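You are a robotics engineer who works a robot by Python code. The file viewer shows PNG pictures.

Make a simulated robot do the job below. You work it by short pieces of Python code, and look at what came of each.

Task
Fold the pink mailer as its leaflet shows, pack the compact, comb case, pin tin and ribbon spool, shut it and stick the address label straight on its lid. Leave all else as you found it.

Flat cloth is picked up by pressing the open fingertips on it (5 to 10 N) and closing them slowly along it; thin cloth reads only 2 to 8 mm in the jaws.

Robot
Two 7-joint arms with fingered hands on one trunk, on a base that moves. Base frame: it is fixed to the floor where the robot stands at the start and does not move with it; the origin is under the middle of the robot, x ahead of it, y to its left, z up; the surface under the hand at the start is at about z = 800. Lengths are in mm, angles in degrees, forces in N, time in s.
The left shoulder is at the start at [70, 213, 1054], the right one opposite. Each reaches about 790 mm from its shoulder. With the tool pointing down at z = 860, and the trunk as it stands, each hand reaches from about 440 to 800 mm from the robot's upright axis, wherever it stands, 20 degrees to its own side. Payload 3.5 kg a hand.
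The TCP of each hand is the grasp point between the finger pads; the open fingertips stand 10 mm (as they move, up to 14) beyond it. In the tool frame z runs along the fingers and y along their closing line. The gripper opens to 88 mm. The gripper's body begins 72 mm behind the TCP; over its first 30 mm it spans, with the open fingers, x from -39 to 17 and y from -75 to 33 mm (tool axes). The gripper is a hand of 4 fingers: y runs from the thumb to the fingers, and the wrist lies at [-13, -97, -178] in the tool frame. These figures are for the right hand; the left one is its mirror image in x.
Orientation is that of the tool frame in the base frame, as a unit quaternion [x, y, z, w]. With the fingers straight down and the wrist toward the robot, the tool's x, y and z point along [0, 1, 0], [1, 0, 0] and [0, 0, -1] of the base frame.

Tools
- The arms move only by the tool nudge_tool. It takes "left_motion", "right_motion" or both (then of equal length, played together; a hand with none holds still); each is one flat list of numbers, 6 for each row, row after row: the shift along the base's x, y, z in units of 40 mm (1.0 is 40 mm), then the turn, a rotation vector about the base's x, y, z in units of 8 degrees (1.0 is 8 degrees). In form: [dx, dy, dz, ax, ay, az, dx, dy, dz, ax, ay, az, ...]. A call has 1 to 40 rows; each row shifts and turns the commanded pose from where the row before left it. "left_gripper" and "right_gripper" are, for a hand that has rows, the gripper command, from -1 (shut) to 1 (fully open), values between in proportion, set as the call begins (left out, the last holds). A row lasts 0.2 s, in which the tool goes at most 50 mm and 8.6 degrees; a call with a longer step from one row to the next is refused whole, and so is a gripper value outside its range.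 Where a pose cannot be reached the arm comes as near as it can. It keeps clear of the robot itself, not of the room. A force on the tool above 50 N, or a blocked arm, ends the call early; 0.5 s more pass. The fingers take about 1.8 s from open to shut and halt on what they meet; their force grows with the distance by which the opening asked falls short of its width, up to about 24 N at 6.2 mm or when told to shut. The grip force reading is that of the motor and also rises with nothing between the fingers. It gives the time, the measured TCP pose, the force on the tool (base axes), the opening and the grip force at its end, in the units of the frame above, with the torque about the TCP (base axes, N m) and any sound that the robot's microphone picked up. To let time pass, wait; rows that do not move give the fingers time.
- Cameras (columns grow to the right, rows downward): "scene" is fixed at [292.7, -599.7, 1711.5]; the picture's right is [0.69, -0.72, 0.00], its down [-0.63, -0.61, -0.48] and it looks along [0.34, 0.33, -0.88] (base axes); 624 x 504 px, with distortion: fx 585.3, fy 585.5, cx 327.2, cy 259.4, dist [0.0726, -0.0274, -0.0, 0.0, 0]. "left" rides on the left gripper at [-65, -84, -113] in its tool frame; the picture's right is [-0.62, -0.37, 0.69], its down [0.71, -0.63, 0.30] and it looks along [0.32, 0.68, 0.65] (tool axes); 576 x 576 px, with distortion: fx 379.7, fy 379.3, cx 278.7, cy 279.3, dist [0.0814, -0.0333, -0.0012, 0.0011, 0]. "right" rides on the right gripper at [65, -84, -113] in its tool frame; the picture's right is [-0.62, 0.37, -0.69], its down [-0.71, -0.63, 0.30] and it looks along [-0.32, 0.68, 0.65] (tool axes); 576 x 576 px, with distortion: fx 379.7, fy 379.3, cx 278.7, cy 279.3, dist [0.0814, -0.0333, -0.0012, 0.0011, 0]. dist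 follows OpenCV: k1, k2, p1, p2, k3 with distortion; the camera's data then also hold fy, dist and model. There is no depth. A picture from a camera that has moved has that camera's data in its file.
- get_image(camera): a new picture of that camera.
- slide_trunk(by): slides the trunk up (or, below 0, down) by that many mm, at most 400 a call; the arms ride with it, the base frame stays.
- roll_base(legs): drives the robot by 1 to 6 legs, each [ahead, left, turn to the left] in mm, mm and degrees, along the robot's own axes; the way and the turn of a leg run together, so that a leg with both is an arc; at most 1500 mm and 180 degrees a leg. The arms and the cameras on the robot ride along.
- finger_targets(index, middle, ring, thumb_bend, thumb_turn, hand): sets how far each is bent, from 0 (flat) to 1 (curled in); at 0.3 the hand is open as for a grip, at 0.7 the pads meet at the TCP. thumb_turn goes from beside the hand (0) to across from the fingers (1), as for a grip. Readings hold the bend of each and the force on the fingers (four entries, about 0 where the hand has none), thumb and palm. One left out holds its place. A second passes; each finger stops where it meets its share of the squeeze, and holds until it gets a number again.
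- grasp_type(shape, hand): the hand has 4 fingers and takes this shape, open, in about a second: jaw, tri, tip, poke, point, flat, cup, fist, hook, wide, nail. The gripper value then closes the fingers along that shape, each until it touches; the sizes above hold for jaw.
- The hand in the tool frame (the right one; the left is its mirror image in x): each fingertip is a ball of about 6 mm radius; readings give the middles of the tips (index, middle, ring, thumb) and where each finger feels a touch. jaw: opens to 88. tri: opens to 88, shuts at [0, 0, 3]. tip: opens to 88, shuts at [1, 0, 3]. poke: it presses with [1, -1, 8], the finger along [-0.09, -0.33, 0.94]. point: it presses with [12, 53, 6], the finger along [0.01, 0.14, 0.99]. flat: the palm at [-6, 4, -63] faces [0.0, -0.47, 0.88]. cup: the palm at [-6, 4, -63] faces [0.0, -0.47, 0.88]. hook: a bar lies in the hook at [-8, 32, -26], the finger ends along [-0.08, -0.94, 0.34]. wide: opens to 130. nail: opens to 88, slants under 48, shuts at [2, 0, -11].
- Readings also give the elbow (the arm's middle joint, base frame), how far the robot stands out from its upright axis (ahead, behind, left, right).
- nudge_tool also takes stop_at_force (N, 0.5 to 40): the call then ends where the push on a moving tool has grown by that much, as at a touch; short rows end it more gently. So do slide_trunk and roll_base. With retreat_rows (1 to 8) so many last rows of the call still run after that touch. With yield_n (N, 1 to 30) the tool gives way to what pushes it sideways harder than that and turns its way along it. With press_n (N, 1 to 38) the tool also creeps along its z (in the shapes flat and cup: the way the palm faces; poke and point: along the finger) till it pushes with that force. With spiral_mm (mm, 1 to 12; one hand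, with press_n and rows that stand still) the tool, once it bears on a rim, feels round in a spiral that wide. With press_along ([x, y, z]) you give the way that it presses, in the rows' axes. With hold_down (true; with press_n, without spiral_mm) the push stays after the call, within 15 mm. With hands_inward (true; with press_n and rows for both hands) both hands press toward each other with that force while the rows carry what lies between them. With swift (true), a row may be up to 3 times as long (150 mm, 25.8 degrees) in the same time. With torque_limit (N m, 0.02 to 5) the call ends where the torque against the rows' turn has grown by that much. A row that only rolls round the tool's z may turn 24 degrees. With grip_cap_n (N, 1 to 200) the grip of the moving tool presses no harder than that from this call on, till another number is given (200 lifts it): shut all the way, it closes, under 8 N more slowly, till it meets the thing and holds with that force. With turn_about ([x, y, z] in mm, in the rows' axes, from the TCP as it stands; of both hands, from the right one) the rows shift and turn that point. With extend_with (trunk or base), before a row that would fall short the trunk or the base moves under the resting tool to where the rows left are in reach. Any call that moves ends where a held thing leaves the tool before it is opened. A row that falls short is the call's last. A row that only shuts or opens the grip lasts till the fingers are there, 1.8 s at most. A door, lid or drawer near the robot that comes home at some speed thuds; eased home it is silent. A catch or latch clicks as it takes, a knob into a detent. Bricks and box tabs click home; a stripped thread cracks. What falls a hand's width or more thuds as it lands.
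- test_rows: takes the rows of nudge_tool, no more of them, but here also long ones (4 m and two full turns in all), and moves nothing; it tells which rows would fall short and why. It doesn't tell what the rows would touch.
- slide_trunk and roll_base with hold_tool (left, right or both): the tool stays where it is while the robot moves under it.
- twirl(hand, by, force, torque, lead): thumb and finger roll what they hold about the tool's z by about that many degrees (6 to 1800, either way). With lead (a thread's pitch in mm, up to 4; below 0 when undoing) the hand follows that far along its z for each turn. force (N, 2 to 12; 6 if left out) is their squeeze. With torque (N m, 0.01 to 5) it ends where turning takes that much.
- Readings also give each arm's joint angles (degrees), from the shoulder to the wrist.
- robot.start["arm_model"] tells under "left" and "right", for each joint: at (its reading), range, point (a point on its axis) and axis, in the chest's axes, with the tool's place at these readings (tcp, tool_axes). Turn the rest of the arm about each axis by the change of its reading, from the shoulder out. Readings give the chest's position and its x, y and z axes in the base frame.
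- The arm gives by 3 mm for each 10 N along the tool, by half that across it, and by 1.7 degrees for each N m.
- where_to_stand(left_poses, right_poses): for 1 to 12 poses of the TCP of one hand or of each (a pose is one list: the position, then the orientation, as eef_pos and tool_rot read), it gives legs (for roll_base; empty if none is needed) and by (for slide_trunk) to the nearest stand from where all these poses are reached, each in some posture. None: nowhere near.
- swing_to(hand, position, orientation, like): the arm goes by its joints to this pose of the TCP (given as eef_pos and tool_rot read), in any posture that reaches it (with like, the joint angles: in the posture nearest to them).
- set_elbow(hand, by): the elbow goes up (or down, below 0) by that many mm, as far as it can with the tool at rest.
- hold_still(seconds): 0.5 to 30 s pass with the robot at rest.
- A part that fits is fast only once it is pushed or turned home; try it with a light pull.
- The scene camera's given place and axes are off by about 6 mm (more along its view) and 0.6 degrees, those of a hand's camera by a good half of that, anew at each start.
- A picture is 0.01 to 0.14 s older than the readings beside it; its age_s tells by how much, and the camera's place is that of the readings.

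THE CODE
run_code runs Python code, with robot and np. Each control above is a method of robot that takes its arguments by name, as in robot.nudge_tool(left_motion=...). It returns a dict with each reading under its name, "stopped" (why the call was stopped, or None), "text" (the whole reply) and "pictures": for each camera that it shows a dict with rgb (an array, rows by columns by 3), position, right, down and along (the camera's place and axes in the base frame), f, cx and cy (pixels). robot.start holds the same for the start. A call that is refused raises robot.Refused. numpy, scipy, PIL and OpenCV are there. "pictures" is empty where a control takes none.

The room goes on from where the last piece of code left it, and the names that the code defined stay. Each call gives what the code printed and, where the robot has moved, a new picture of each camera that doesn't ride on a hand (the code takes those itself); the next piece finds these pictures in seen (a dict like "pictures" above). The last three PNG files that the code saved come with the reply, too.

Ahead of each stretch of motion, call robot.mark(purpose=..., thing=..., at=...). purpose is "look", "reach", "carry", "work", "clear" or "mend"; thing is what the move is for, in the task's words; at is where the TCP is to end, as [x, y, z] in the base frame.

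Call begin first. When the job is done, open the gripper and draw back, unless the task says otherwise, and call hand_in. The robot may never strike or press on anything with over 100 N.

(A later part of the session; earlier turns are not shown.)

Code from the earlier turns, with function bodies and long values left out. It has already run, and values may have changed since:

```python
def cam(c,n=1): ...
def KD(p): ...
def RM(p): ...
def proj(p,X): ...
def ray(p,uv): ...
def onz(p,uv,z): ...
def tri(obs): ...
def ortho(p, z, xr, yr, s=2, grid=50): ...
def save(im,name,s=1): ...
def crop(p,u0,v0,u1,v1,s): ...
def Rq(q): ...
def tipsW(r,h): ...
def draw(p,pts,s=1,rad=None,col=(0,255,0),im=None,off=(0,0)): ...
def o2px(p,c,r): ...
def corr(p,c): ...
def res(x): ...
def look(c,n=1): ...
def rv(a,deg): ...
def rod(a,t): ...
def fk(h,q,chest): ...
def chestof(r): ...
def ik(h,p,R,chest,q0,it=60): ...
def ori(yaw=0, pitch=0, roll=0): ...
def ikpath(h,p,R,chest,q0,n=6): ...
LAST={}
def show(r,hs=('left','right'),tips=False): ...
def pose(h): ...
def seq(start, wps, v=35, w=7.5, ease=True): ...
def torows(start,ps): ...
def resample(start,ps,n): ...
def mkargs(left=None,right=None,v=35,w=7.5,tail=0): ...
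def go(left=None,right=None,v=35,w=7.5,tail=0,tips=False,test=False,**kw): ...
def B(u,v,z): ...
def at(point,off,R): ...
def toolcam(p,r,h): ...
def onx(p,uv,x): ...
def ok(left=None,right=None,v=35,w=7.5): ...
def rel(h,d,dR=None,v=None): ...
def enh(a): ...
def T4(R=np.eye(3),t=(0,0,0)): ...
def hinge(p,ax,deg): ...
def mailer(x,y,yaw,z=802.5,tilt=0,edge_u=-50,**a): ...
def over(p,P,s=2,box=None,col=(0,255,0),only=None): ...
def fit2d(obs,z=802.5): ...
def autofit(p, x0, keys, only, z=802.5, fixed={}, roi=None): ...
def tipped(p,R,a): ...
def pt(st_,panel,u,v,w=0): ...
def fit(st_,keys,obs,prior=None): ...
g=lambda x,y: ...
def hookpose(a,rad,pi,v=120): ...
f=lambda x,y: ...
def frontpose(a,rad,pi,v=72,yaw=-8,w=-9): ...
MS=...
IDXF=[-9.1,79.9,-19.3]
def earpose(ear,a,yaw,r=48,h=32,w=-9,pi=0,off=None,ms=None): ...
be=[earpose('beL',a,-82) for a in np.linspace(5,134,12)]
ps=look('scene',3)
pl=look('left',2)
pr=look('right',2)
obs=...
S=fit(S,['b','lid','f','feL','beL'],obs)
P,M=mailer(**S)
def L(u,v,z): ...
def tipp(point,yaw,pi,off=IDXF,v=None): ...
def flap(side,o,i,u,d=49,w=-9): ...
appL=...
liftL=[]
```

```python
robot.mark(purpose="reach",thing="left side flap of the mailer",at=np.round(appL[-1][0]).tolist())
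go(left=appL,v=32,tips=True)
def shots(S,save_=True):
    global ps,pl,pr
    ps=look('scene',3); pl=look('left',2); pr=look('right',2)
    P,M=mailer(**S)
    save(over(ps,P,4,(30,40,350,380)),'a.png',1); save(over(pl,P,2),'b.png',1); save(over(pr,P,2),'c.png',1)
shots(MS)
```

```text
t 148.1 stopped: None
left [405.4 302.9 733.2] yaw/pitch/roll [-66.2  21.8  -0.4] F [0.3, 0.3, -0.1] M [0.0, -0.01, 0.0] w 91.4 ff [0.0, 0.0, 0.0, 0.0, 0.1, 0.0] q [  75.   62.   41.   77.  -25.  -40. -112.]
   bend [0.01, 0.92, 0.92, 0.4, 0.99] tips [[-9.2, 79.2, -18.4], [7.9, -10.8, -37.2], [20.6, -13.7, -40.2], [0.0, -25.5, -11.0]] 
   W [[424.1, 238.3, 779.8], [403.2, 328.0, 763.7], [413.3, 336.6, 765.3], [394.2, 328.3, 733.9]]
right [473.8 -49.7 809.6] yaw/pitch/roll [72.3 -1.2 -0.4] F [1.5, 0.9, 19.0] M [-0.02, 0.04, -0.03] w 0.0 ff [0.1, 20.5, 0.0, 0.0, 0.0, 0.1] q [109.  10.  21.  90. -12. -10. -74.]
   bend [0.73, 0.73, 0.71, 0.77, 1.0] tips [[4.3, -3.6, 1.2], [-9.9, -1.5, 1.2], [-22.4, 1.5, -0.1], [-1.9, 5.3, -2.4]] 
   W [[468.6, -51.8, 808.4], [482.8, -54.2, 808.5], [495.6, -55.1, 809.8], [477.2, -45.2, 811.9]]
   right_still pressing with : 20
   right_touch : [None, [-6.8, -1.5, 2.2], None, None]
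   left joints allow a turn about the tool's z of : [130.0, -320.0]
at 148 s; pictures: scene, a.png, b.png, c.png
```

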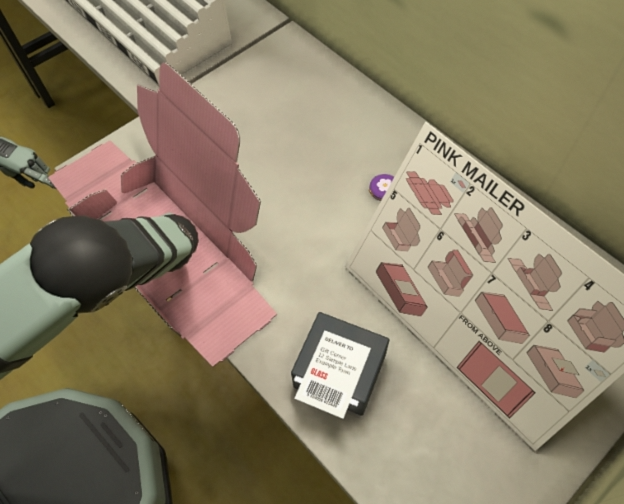

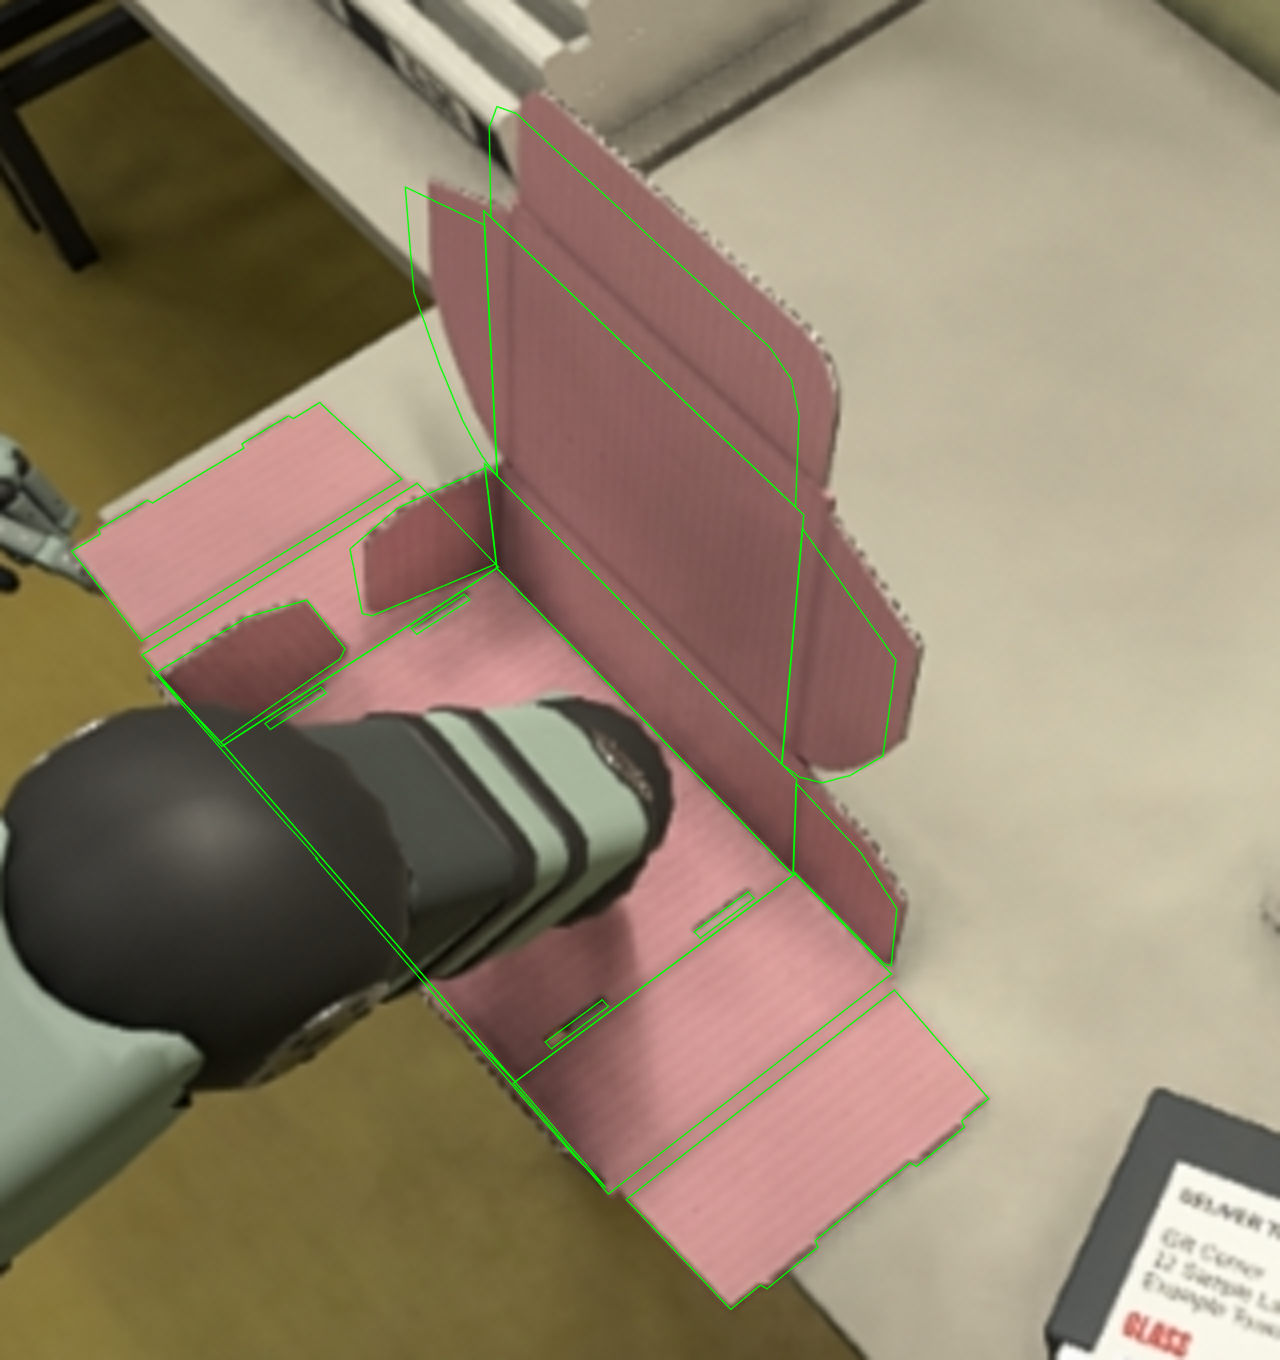

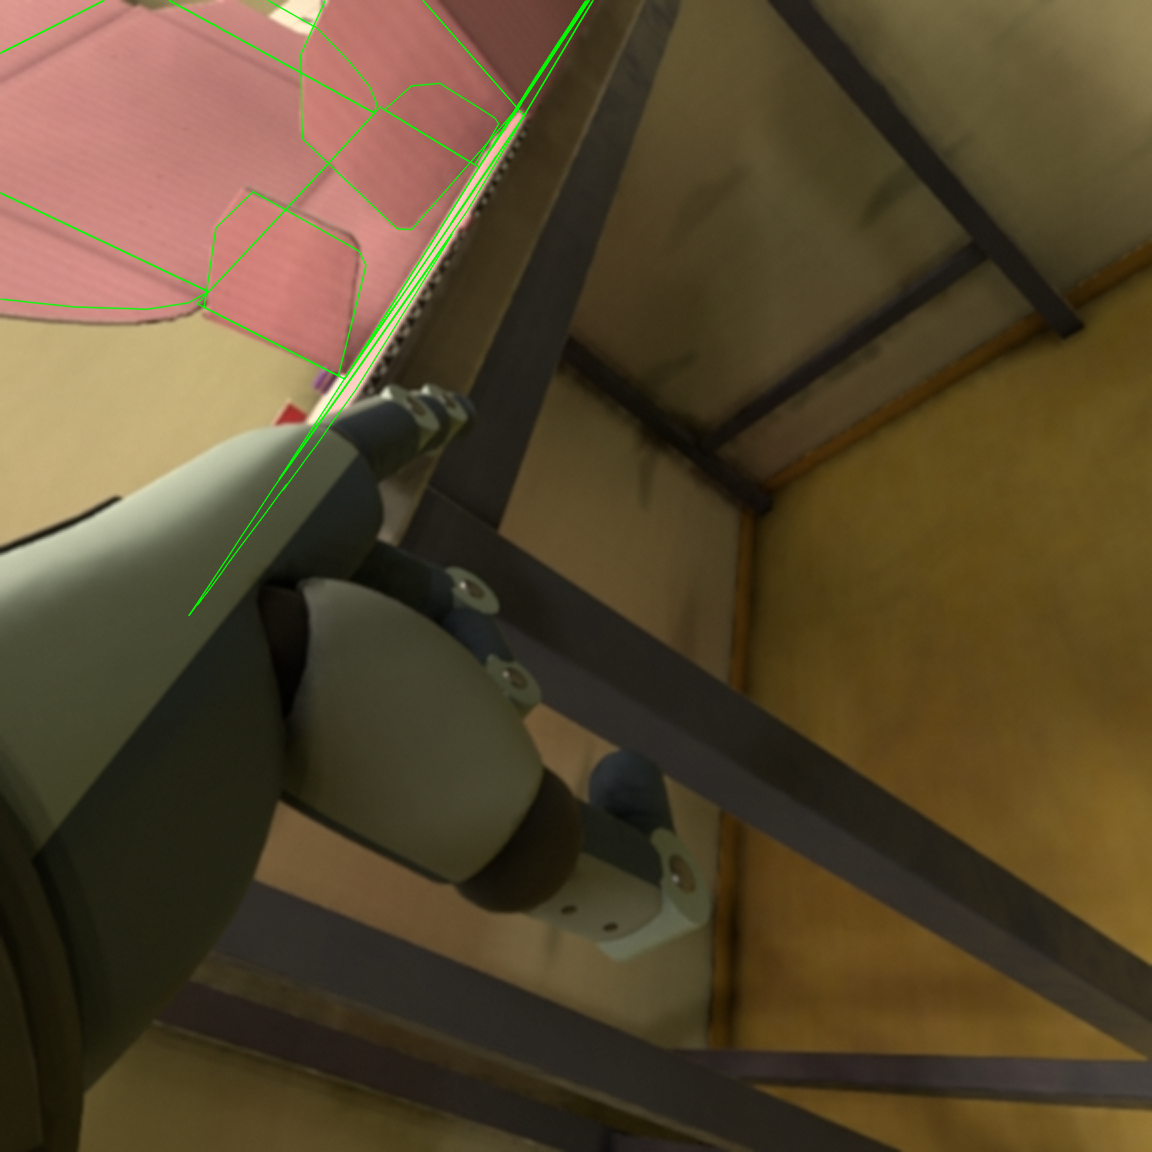

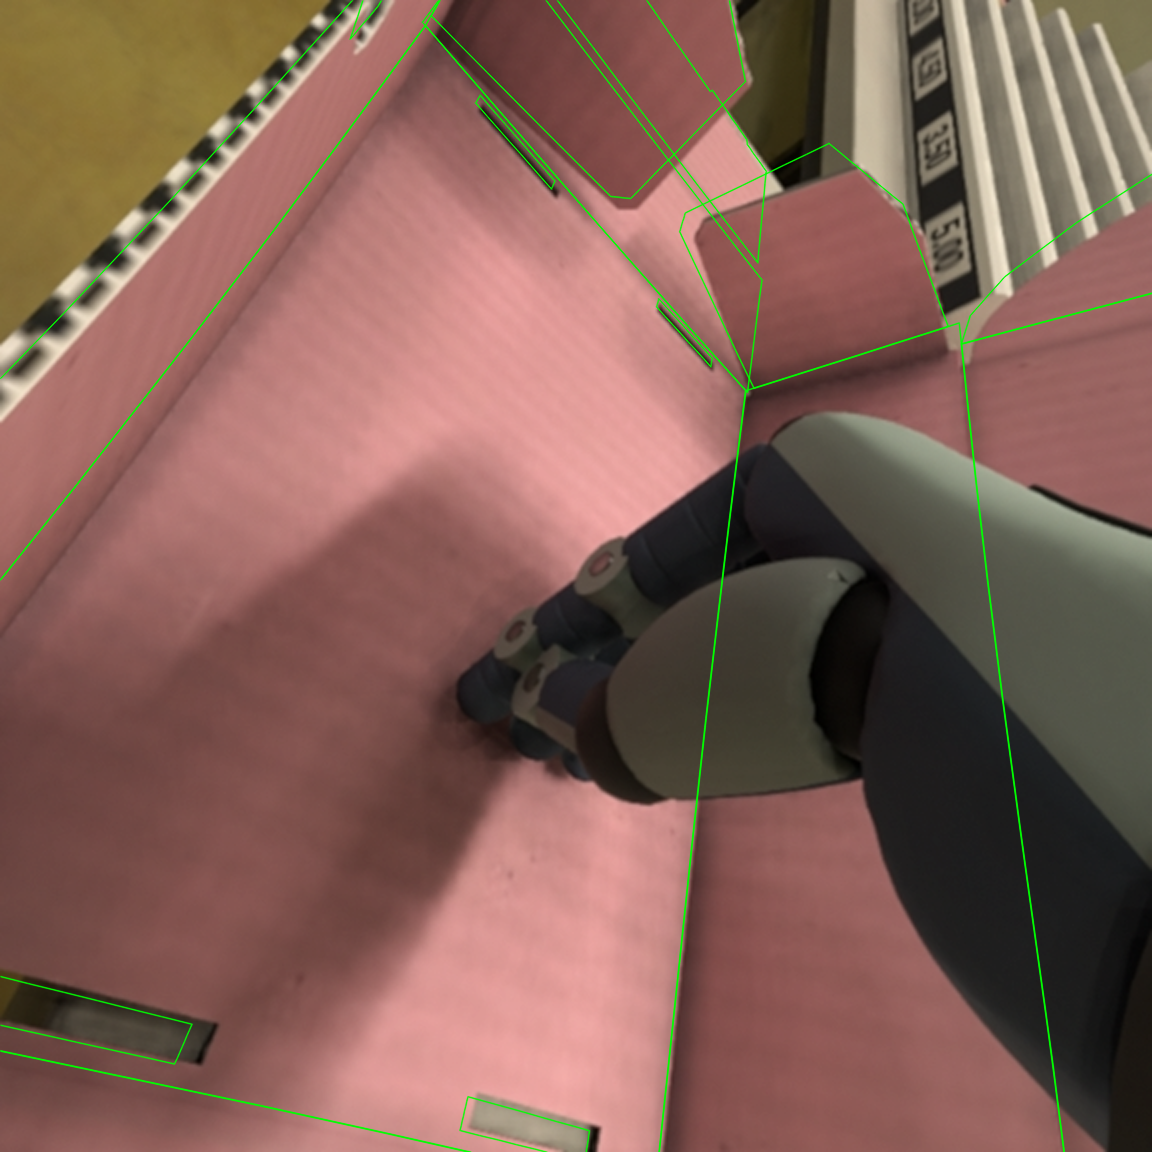

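```python
MS.update(b=74,lid=-3,beL=93)
robot.mark(purpose="work",thing="left side wall of the mailer",at=np.round(liftL[-2][0]).tolist())
go(left=liftL[:-1],v=14,tips=True)
S=dict(MS); S.update(oL=90,iL=46); shots(S)
```

```text
t 152.7 stopped: None
left [454.7 156.9 897.5] yaw/pitch/roll [-93.1   0.3   0.1] F [0.0, 0.9, 2.6] M [-0.17, 0.01, -0.06] w 86.4 ff [2.2, 0.1, 0.0, 0.0, 0.0, 0.1] q [ 118.   36.   33.   95.   12.  -38. -109.]
   bend [0.07, 0.92, 0.92, 0.4, 0.99] tips [[-10.8, 75.4, -14.2], [7.9, -10.8, -37.2], [20.6, -13.7, -40.2], [0.0, -25.5, -11.0]] 
   W [[439.8, 82.3, 912.1], [463.1, 167.5, 934.7], [475.9, 169.7, 937.7], [456.1, 182.4, 908.3]]
right [474.7 -49.9 809.6] yaw/pitch/roll [72.4 -1.2 -0.3] F [1.7, 0.3, 19.4] M [-0.01, 0.04, 0.04] w 0.0 ff [22.0, 20.3, 0.0, 0.0, 0.1, 0.1] q [109.  10.  21.  91. -12. -10. -74.]
   bend [0.73, 0.73, 0.71, 0.77, 1.0] tips [[4.3, -3.6, 1.2], [-10.3, -1.5, 0.5], [-22.4, 1.5, -0.1], [-1.9, 5.3, -2.4]] 
   W [[469.5, -52.1, 808.5], [484.1, -54.5, 809.2], [496.5, -55.2, 809.8], [478.1, -45.4, 811.9]]
   left_touch : [[-8.1, 81.3, -13.4], None, None, None]
   right_still pressing with : 20
   right_touch : [[4.3, -0.8, 1.4], [-7.5, -0.9, 2.6], None, None]
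   left joints allow a turn about the tool's z of : [120.0, -290.0]
at 153 s; pictures: scene, a.png, b.png, c.png
```

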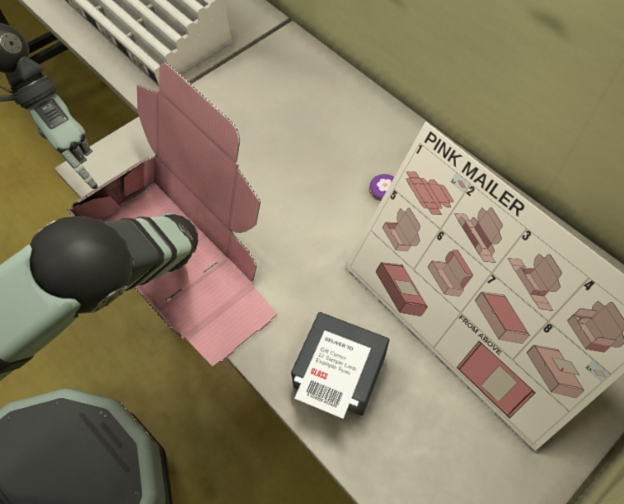

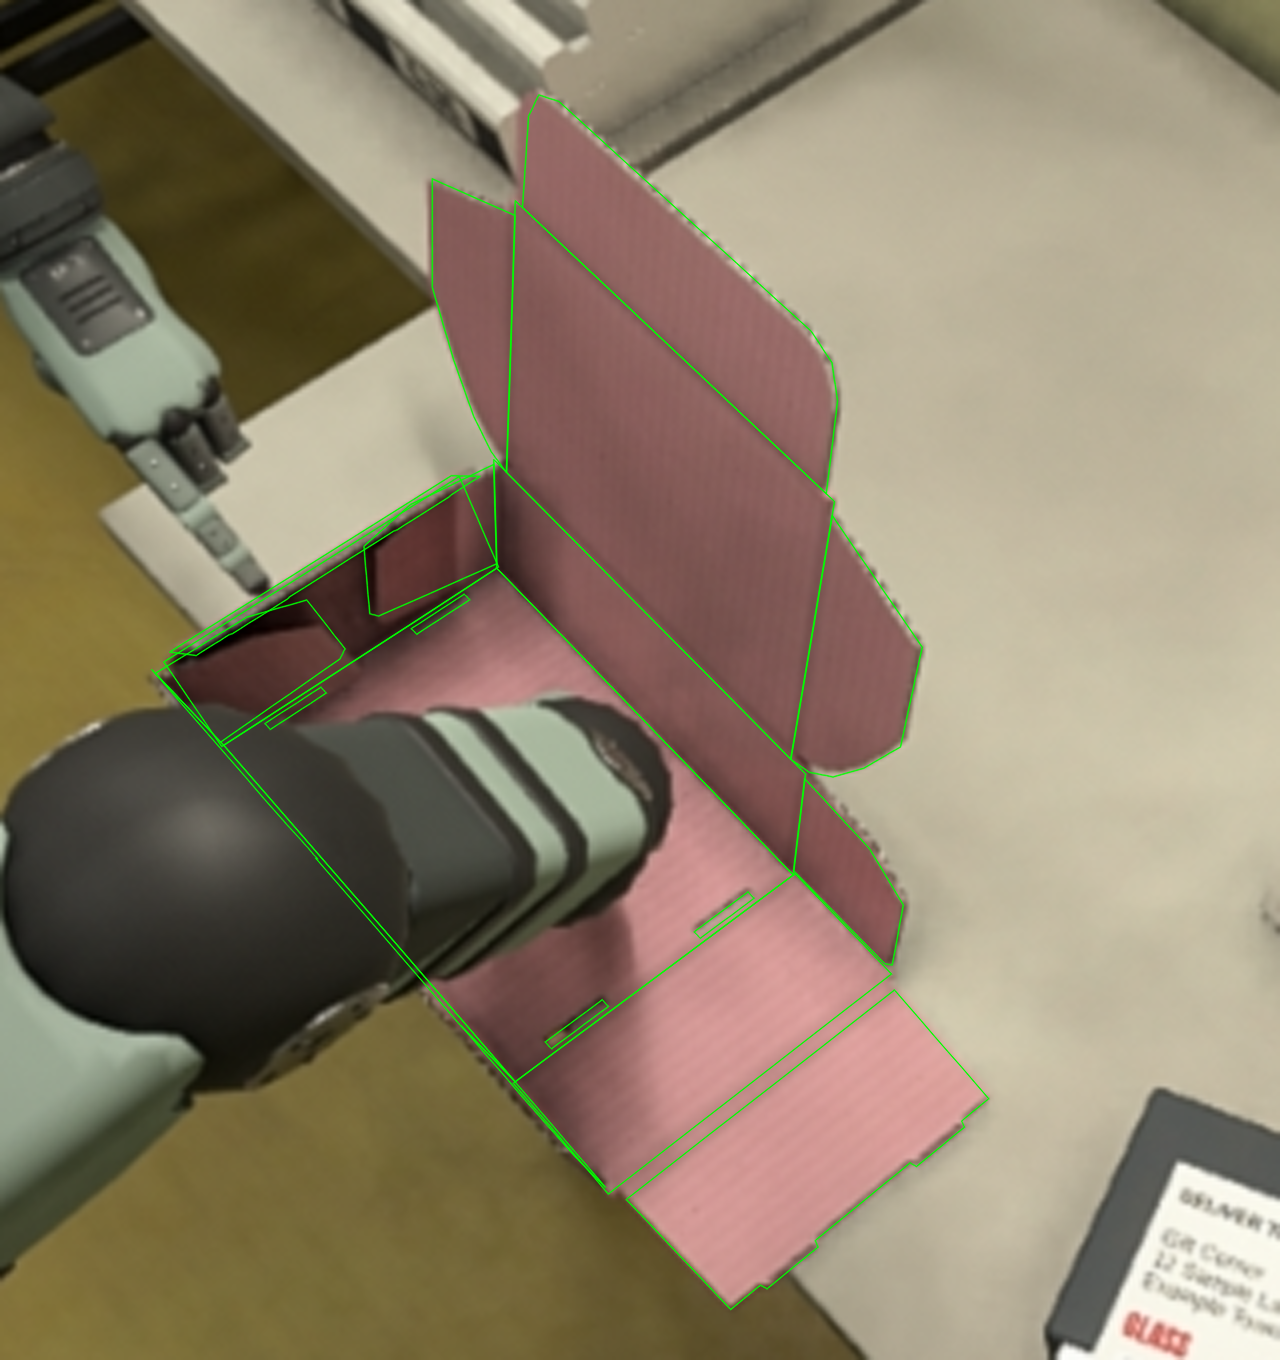

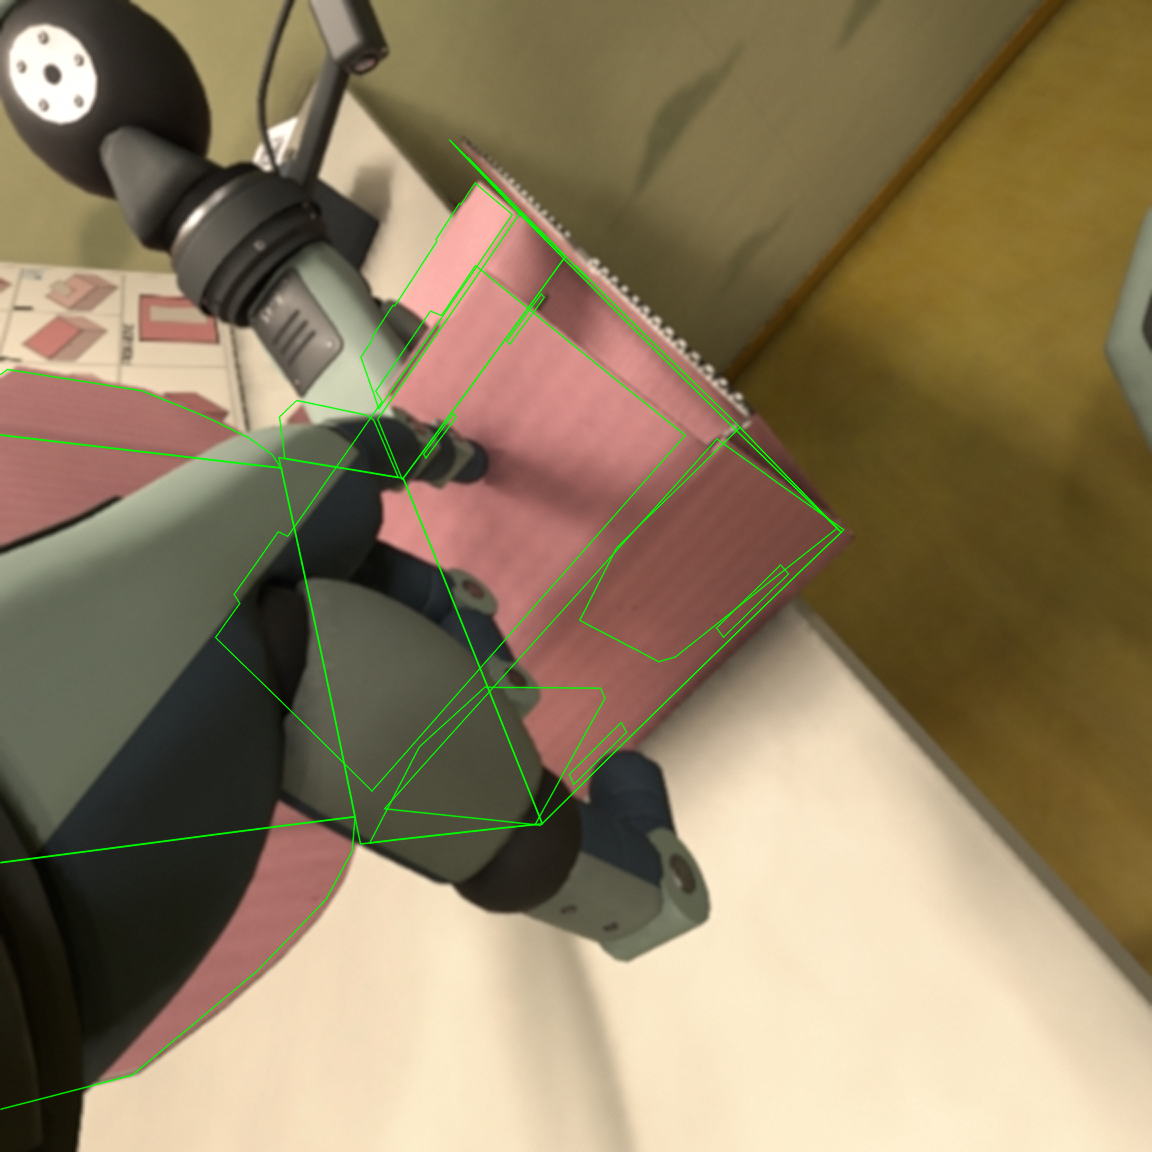

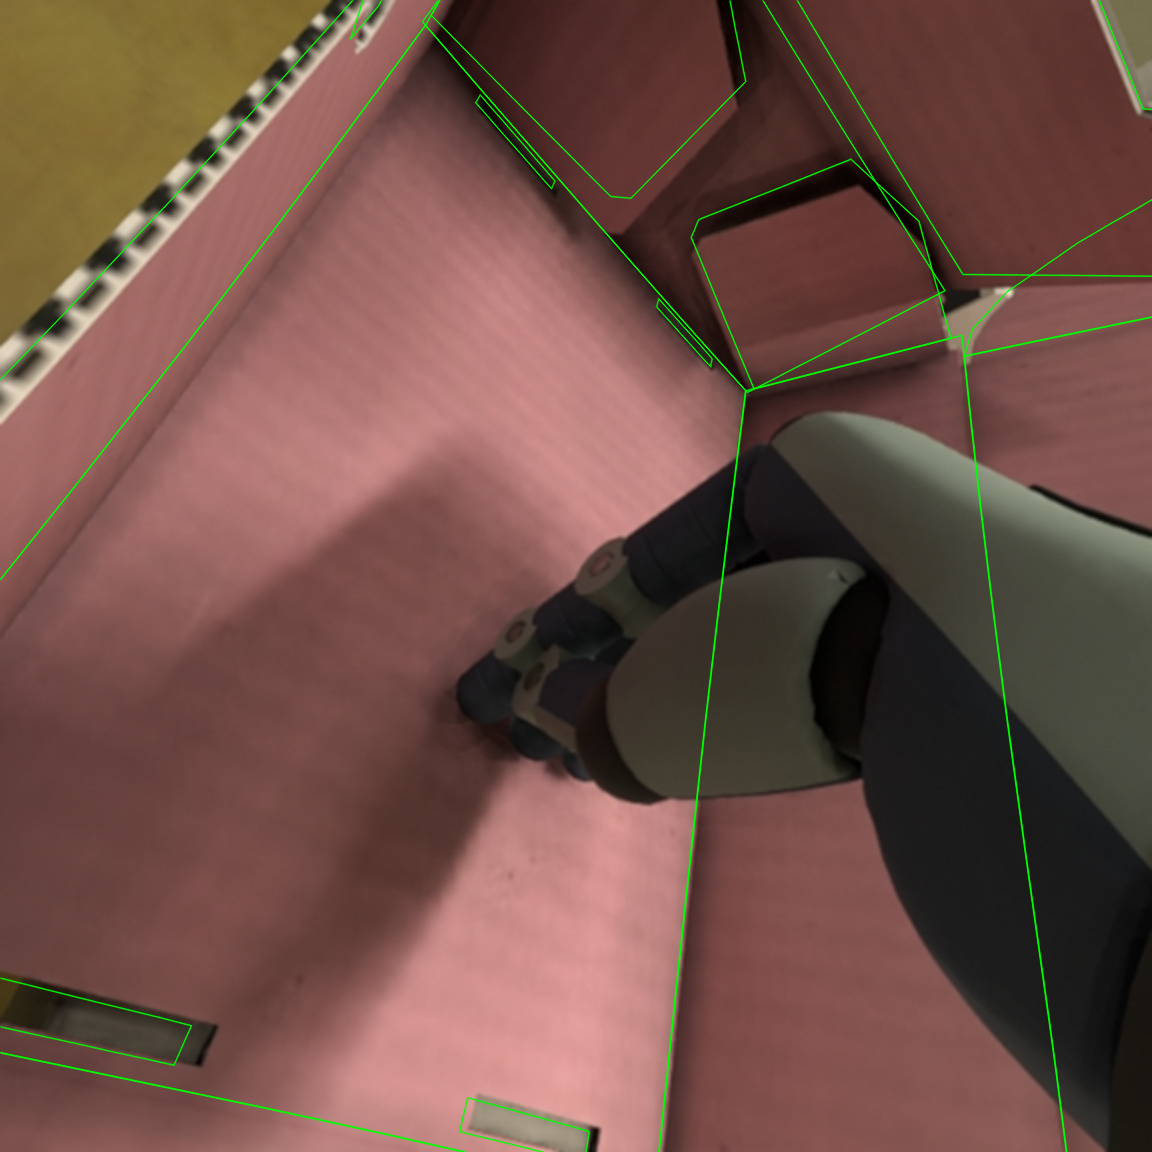

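```python
FJ=[9,28,3]   # middle fingertip in the jaw at an opening of 44
rollL=[tipp(L(-12,92,912),-93.4,5,FJ),tipp(L(-6,74,914),-93.4,10,FJ),tipp(L(-2,68,902),-93.4,12,FJ),tipp(L(0,68,884),-93.4,12,FJ),tipp(L(2,68.5,866),-93.4,8,FJ),tipp(L(2,68.5,850),-93.4,4,FJ),tipp(L(2,68.5,840),-93.4,1,FJ)]
for x in rollL: print(np.round(x[0]), 'thumb local',np.round(np.linalg.inv(mailer(**MS)[1]['floor'])@np.r_[x[0]+x[1]@np.array([0,-28.5,2.5]),1],1))
if ok(left=rollL):
    robot.mark(purpose="work",thing="left inner panel of the mailer",at=np.round(rollL[-1][0]).tolist())
    show(robot.grasp_type(shape='jaw',hand='left'),('left',),tips=True)
    go(left=rollL,v=10,tips=True,left_gripper=0.0)
    S=dict(MS); S.update(oL=90,iL=140); shots(S)
```

```text
[458. 116. 913.] thumb local [-21.  148.3 105.1   1. ]
[463.  97. 912.] thumb local [-15.  129.7 102.2   1. ]
[466.  91. 899.] thumb local [-11.  123.4  88.2   1. ]
[468.  91. 881.] thumb local [ -9.  123.4  70.2   1. ]
[470.  91. 865.] thumb local [ -7.  124.5  56.1   1. ]
[470.  91. 851.] thumb local [ -7.  124.9  44.1   1. ]
[470.  91. 843.] thumb local [ -7. 125.  37.   1.]
t 153.9 stopped: None
left [456.3 157.4 898.1] yaw/pitch/roll [-93.    0.3   0.2] F [0.6, 2.5, 2.5] M [-0.08, 0.0, 0.0] w 78.8 ff [2.1, 0.0, 0.0, 0.0, 0.0, 0.0] q [ 118.   36.   33.   95.   12.  -38. -110.]
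   bend [0.28, 0.36, 0.35, 0.34, 0.97] tips [[-4.8, 53.7, 0.8], [9.6, 42.8, 3.7], [22.8, 43.5, 1.5], [-0.2, -48.7, 1.1]] 
   W [[448.7, 104.0, 897.6], [463.7, 114.1, 894.7], [476.8, 112.8, 897.0], [458.6, 206.0, 896.7]]
   left_touch : [[-7.9, 58.3, 3.8], None, None, None]
   right_still pressing with : 20
   right_touch : [[4.8, -1.2, 1.2], [-6.9, -1.8, 2.9], None, None]
t 158.0 stopped: stopped in row 16 (left hand): the force on the tool passed its limit at 51 N (the readings are from after the stop); the commanded pose is now the measured one
left [473.7  82.2 878.4] yaw/pitch/roll [-94.8   7.3   0.7] F [-1.4, 2.0, 8.0] M [-0.12, -0.05, 0.0] w 45.4 ff [0.0, 6.6, 0.0, 0.0, 1.5, 0.0] q [ 108.   30.   41.   87.    6.  -38. -106.]
   bend [0.49, 0.51, 0.5, 0.49, 0.99] tips [[-3.2, 28.9, 4.8], [9.3, 27.8, 2.7], [22.6, 28.4, -0.1], [-1.6, -30.6, 2.1]] 
   W [[468.1, 53.3, 877.3], [480.6, 53.6, 879.4], [493.8, 52.3, 882.4], [474.7, 112.3, 872.4]]
right [477.5 -49.6 810.7] yaw/pitch/roll [72.3 -0.9 -0.7] F [1.2, -1.3, 4.7] M [-0.05, -0.01, -0.03] w 0.0 ff [0.0, 15.5, 0.0, 0.0, 0.0, 0.0] q [109.  10.  21.  90. -12. -10. -74.]
   bend [0.73, 0.73, 0.71, 0.77, 1.0] tips [[4.3, -3.6, 1.2], [-10.3, -1.5, 0.5], [-22.4, 1.5, -0.1], [-1.5, 7.1, -1.2]] 
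   W [[472.3, -51.7, 809.5], [486.9, -54.2, 810.4], [499.3, -55.0, 811.1], [481.1, -43.3, 811.8]]
   left_touch : [None, [7.3, 26.0, 11.0], None, [-0.7, -26.5, 5.3]]
   right_touch : [None, [-7.0, 0.0, 1.8], None, None]
   left joints allow a turn about the tool's z of : [120.0, -200.0]
   stops so far : 1, the hardest at 51 N
   stopped in row 16 (left hand) : the force on the tool passed its limit at 51 N (the readings are from after the stop); the commanded pose is now the measured one
at 158 s; hardest force stop 51 N; pictures: scene, a.png, b.png, c.png
```

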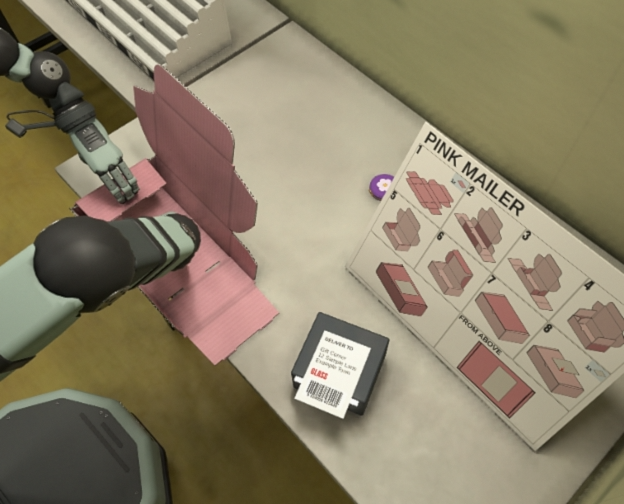

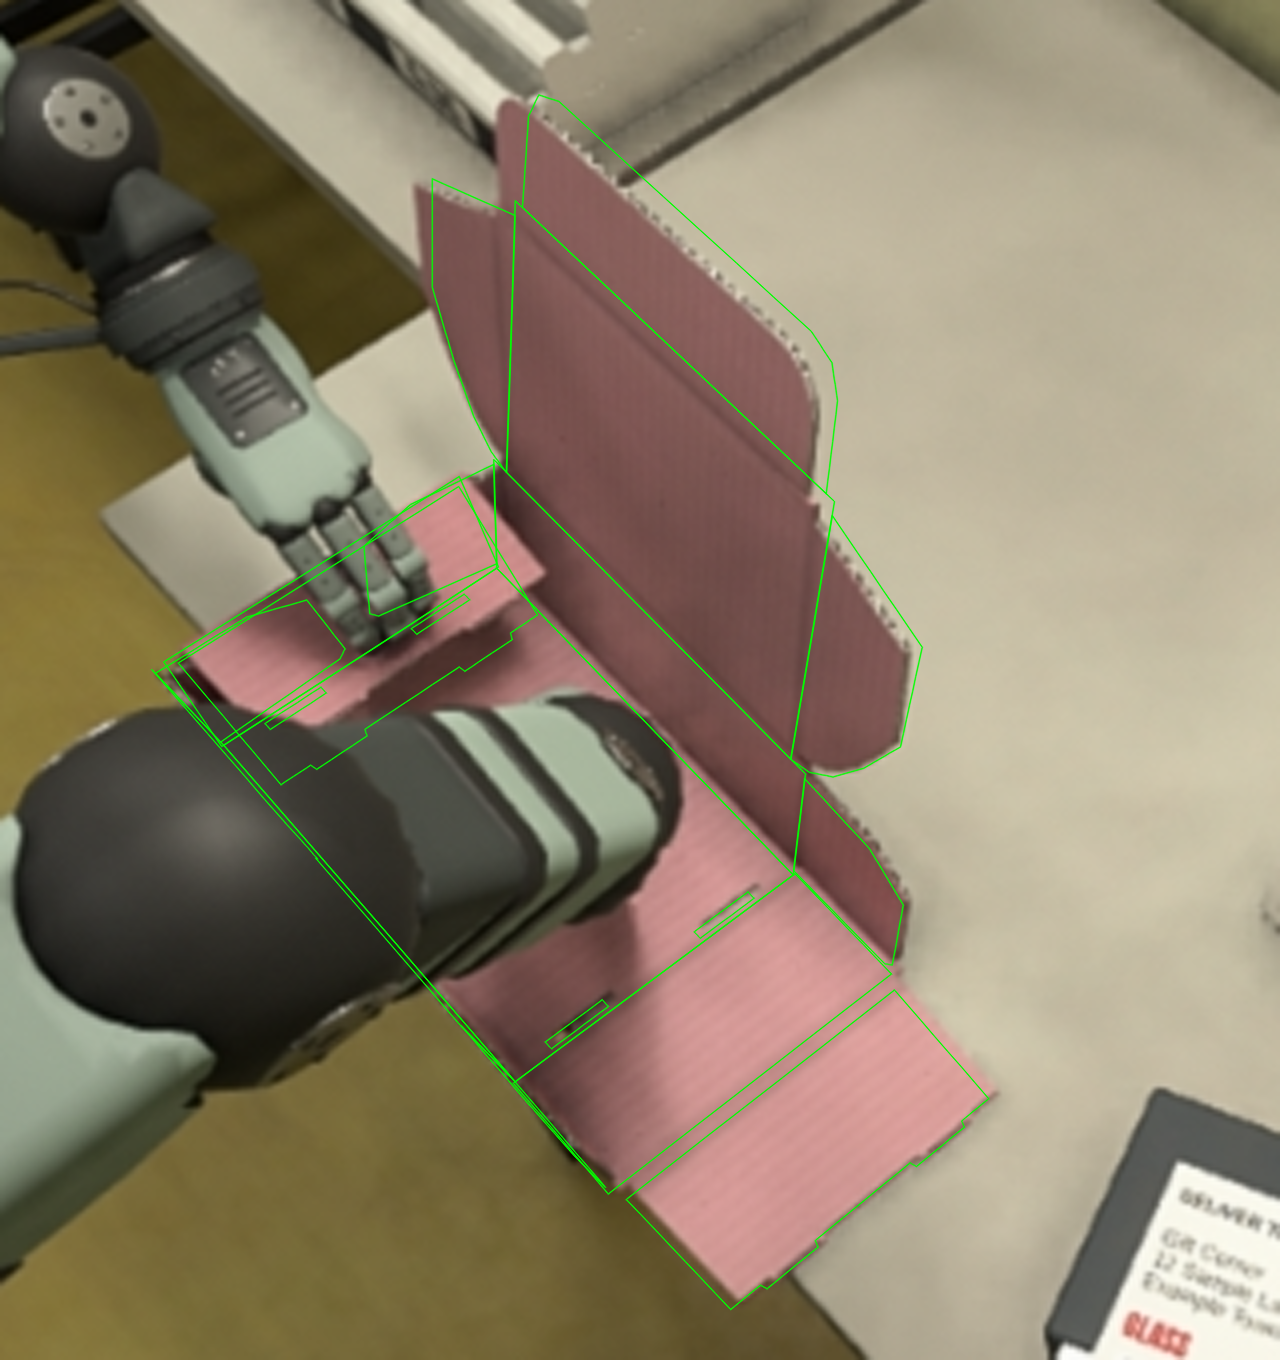

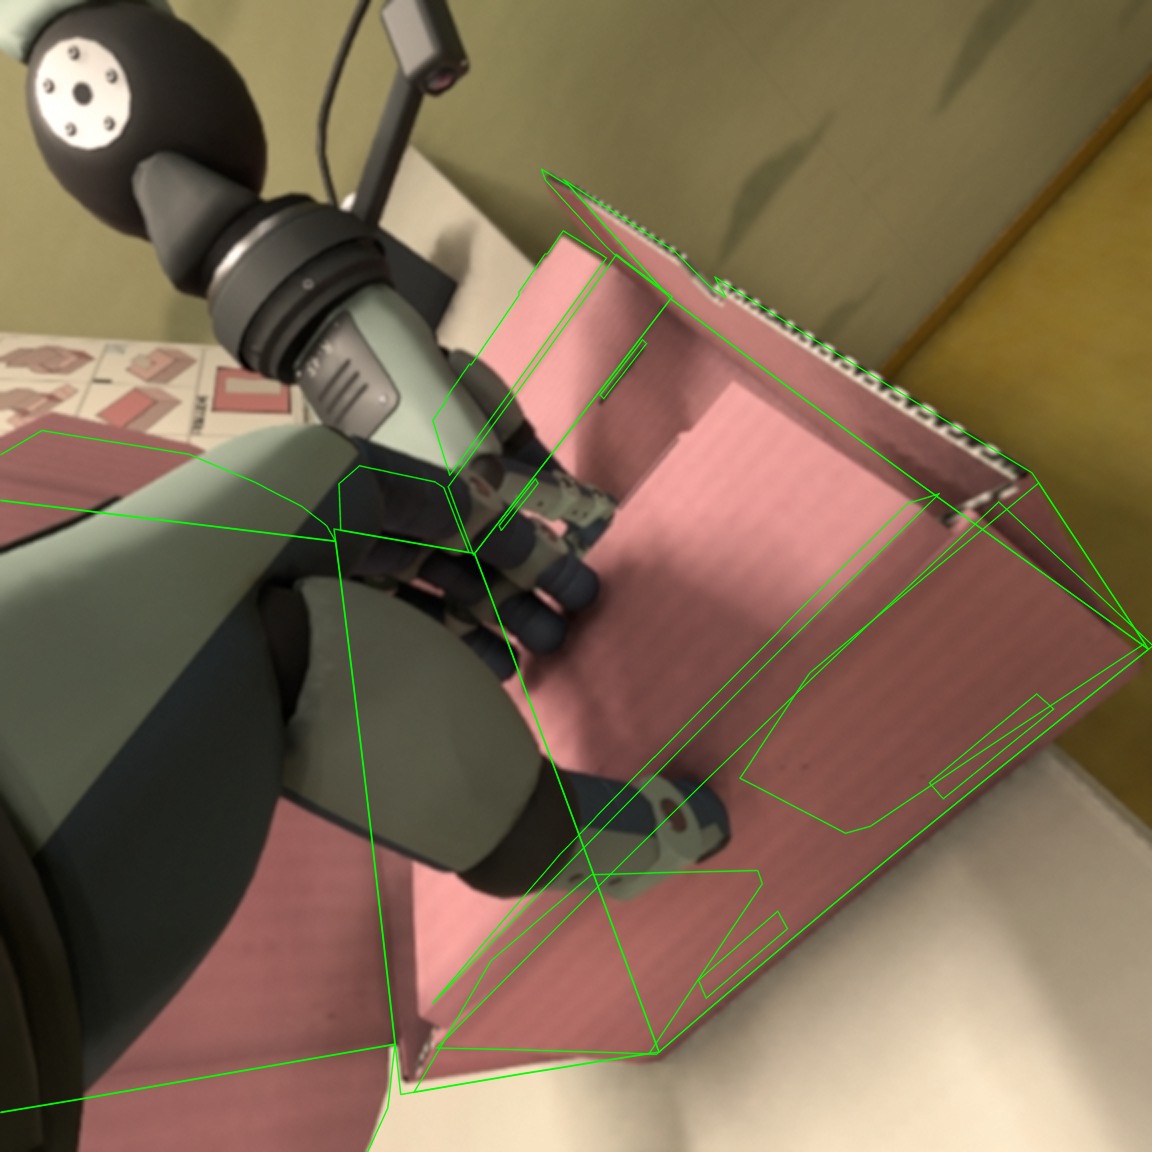

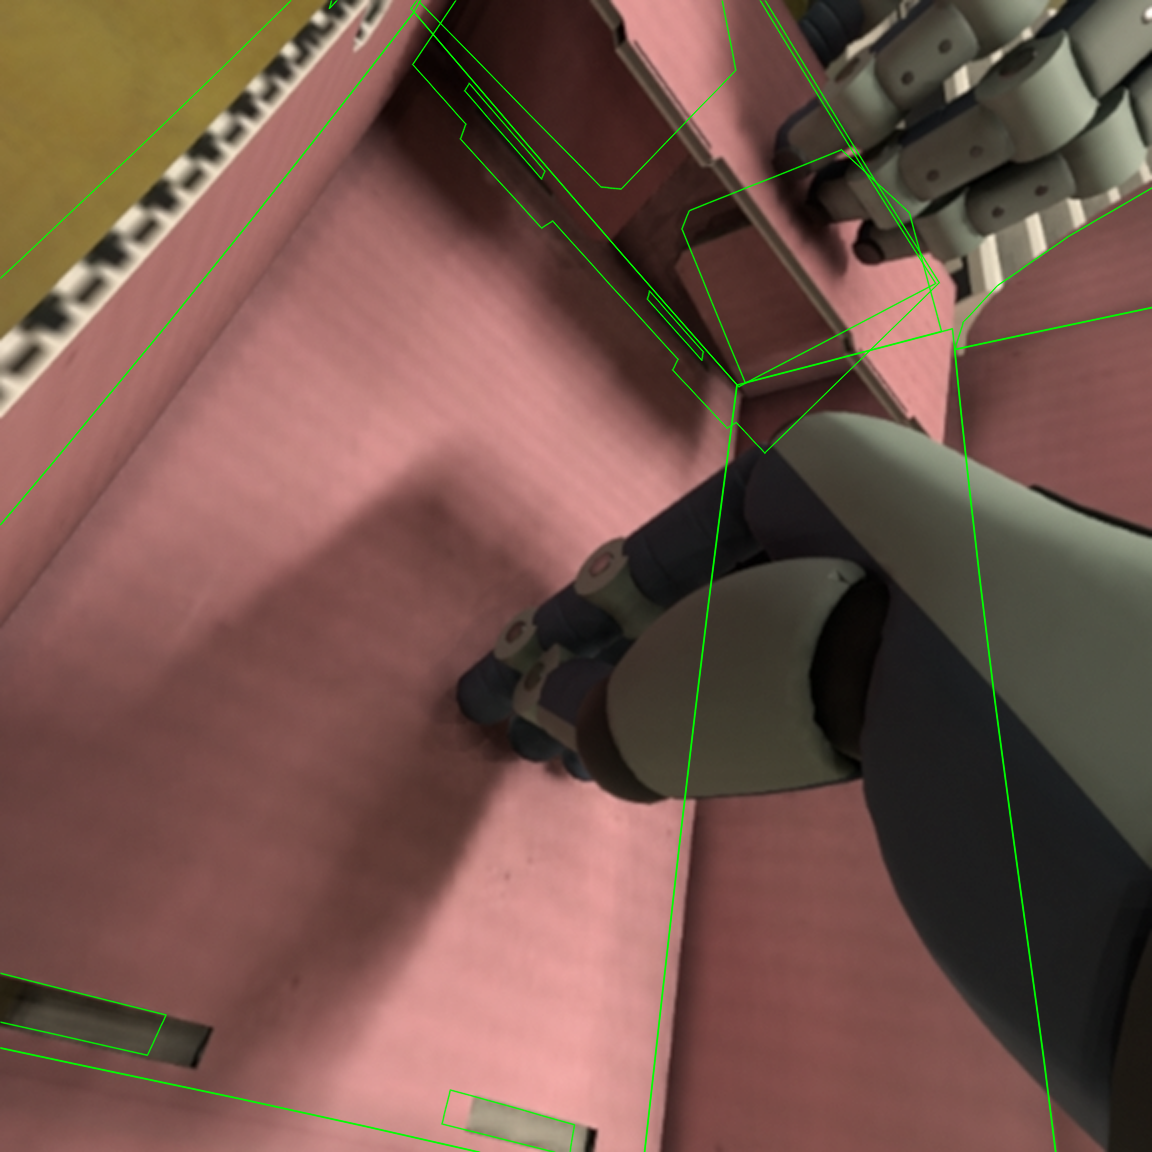

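```python
pl=look('left',4); pr=look('right',4)
save(crop(pl,280,150,576,446,4),'a.png',1); save(enh(crop(pr,200,0,500,260,4)) if False else crop(pr,200,0,500,260,4),'b.png',1)
im=crop(pr,200,0,500,260,4).astype(float)/255; save((np.clip(im,0,1)**0.5*255).astype(np.uint8),'b.png',1)
save(crop(pl,150,400,450,576,4),'c.png',1)
print(LAST['text'][-1500:])
```

```text
moment: [-0.12, -0.05, 0.0]
left_gripper_width: 45.4
left_grip_force: 0.1
left_shape: jaw
left_bend: [0.49, 0.51, 0.5, 0.49, 0.99]
left_finger forces: [0.0, 6.6, 0.0, 0.0, 1.5, 0.0]
left_fingertips: [[-3.2, 28.9, 4.8], [9.3, 27.8, 2.7], [22.6, 28.4, -0.1], [-1.6, -30.6, 2.1]]
left_touch: [-, [7.3, 26.0, 11.0], -, [-0.7, -26.5, 5.3]]
left_joint angles: [107.5, 29.5, 41.0, 86.8, 5.5, -37.7, -106.1]
left_elbow: [299.0, 339.9, 1224.0]
right_eef_pos: [477.5, -49.6, 810.7]
right_tool_rot: [0.154, 0.988, -0.009, 0.005]
right_ft_force: [1.2, -1.3, 4.7]
right_moment: [-0.05, -0.01, -0.03]
right_gripper_width: 0.0
right_grip_force: 23.8
right_shape: wide
right_bend: [0.73, 0.73, 0.71, 0.77, 1.0]
right_finger forces: [0.0, 15.5, 0.0, 0.0, 0.0, 0.0]
right_fingertips: [[4.3, -3.6, 1.2], [-10.3, -1.5, 0.5], [-22.4, 1.5, -0.1], [-1.5, 7.1, -1.2]]
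right_touch: [-, [-7.0, 0.0, 1.8], -, -]
right_joint angles: [108.7, 10.1, 21.2, 89.9, -11.8, -10.3, -74.1]
right_elbow: [325.3, -252.1, 1227.4]
left joints allow a turn about the tool's z of: [120.0, -200.0]
trunk travel left (down, up): [-725.0, 115.0]
robot x, y, heading: [-35.3, -0.6, -0.4]
stands out: [571.0, 265.0, 421.0, 317.0]
chest position: [-27.1, 1.0, 1159.6]
chest axes: [[1.0, -0.0052, -0.0029], [0.0052, 1.0, -0.0011], [0.0029, 0.0011, 1.0]]
stops so far: 1, the hardest at 51 N
stopped in row 16 (left hand): the force on the tool passed its limit at 51 N (the readings are from after the stop); the commanded pose is now the measured one
at 158 s; pictures: a.png, b.png, c.png
```

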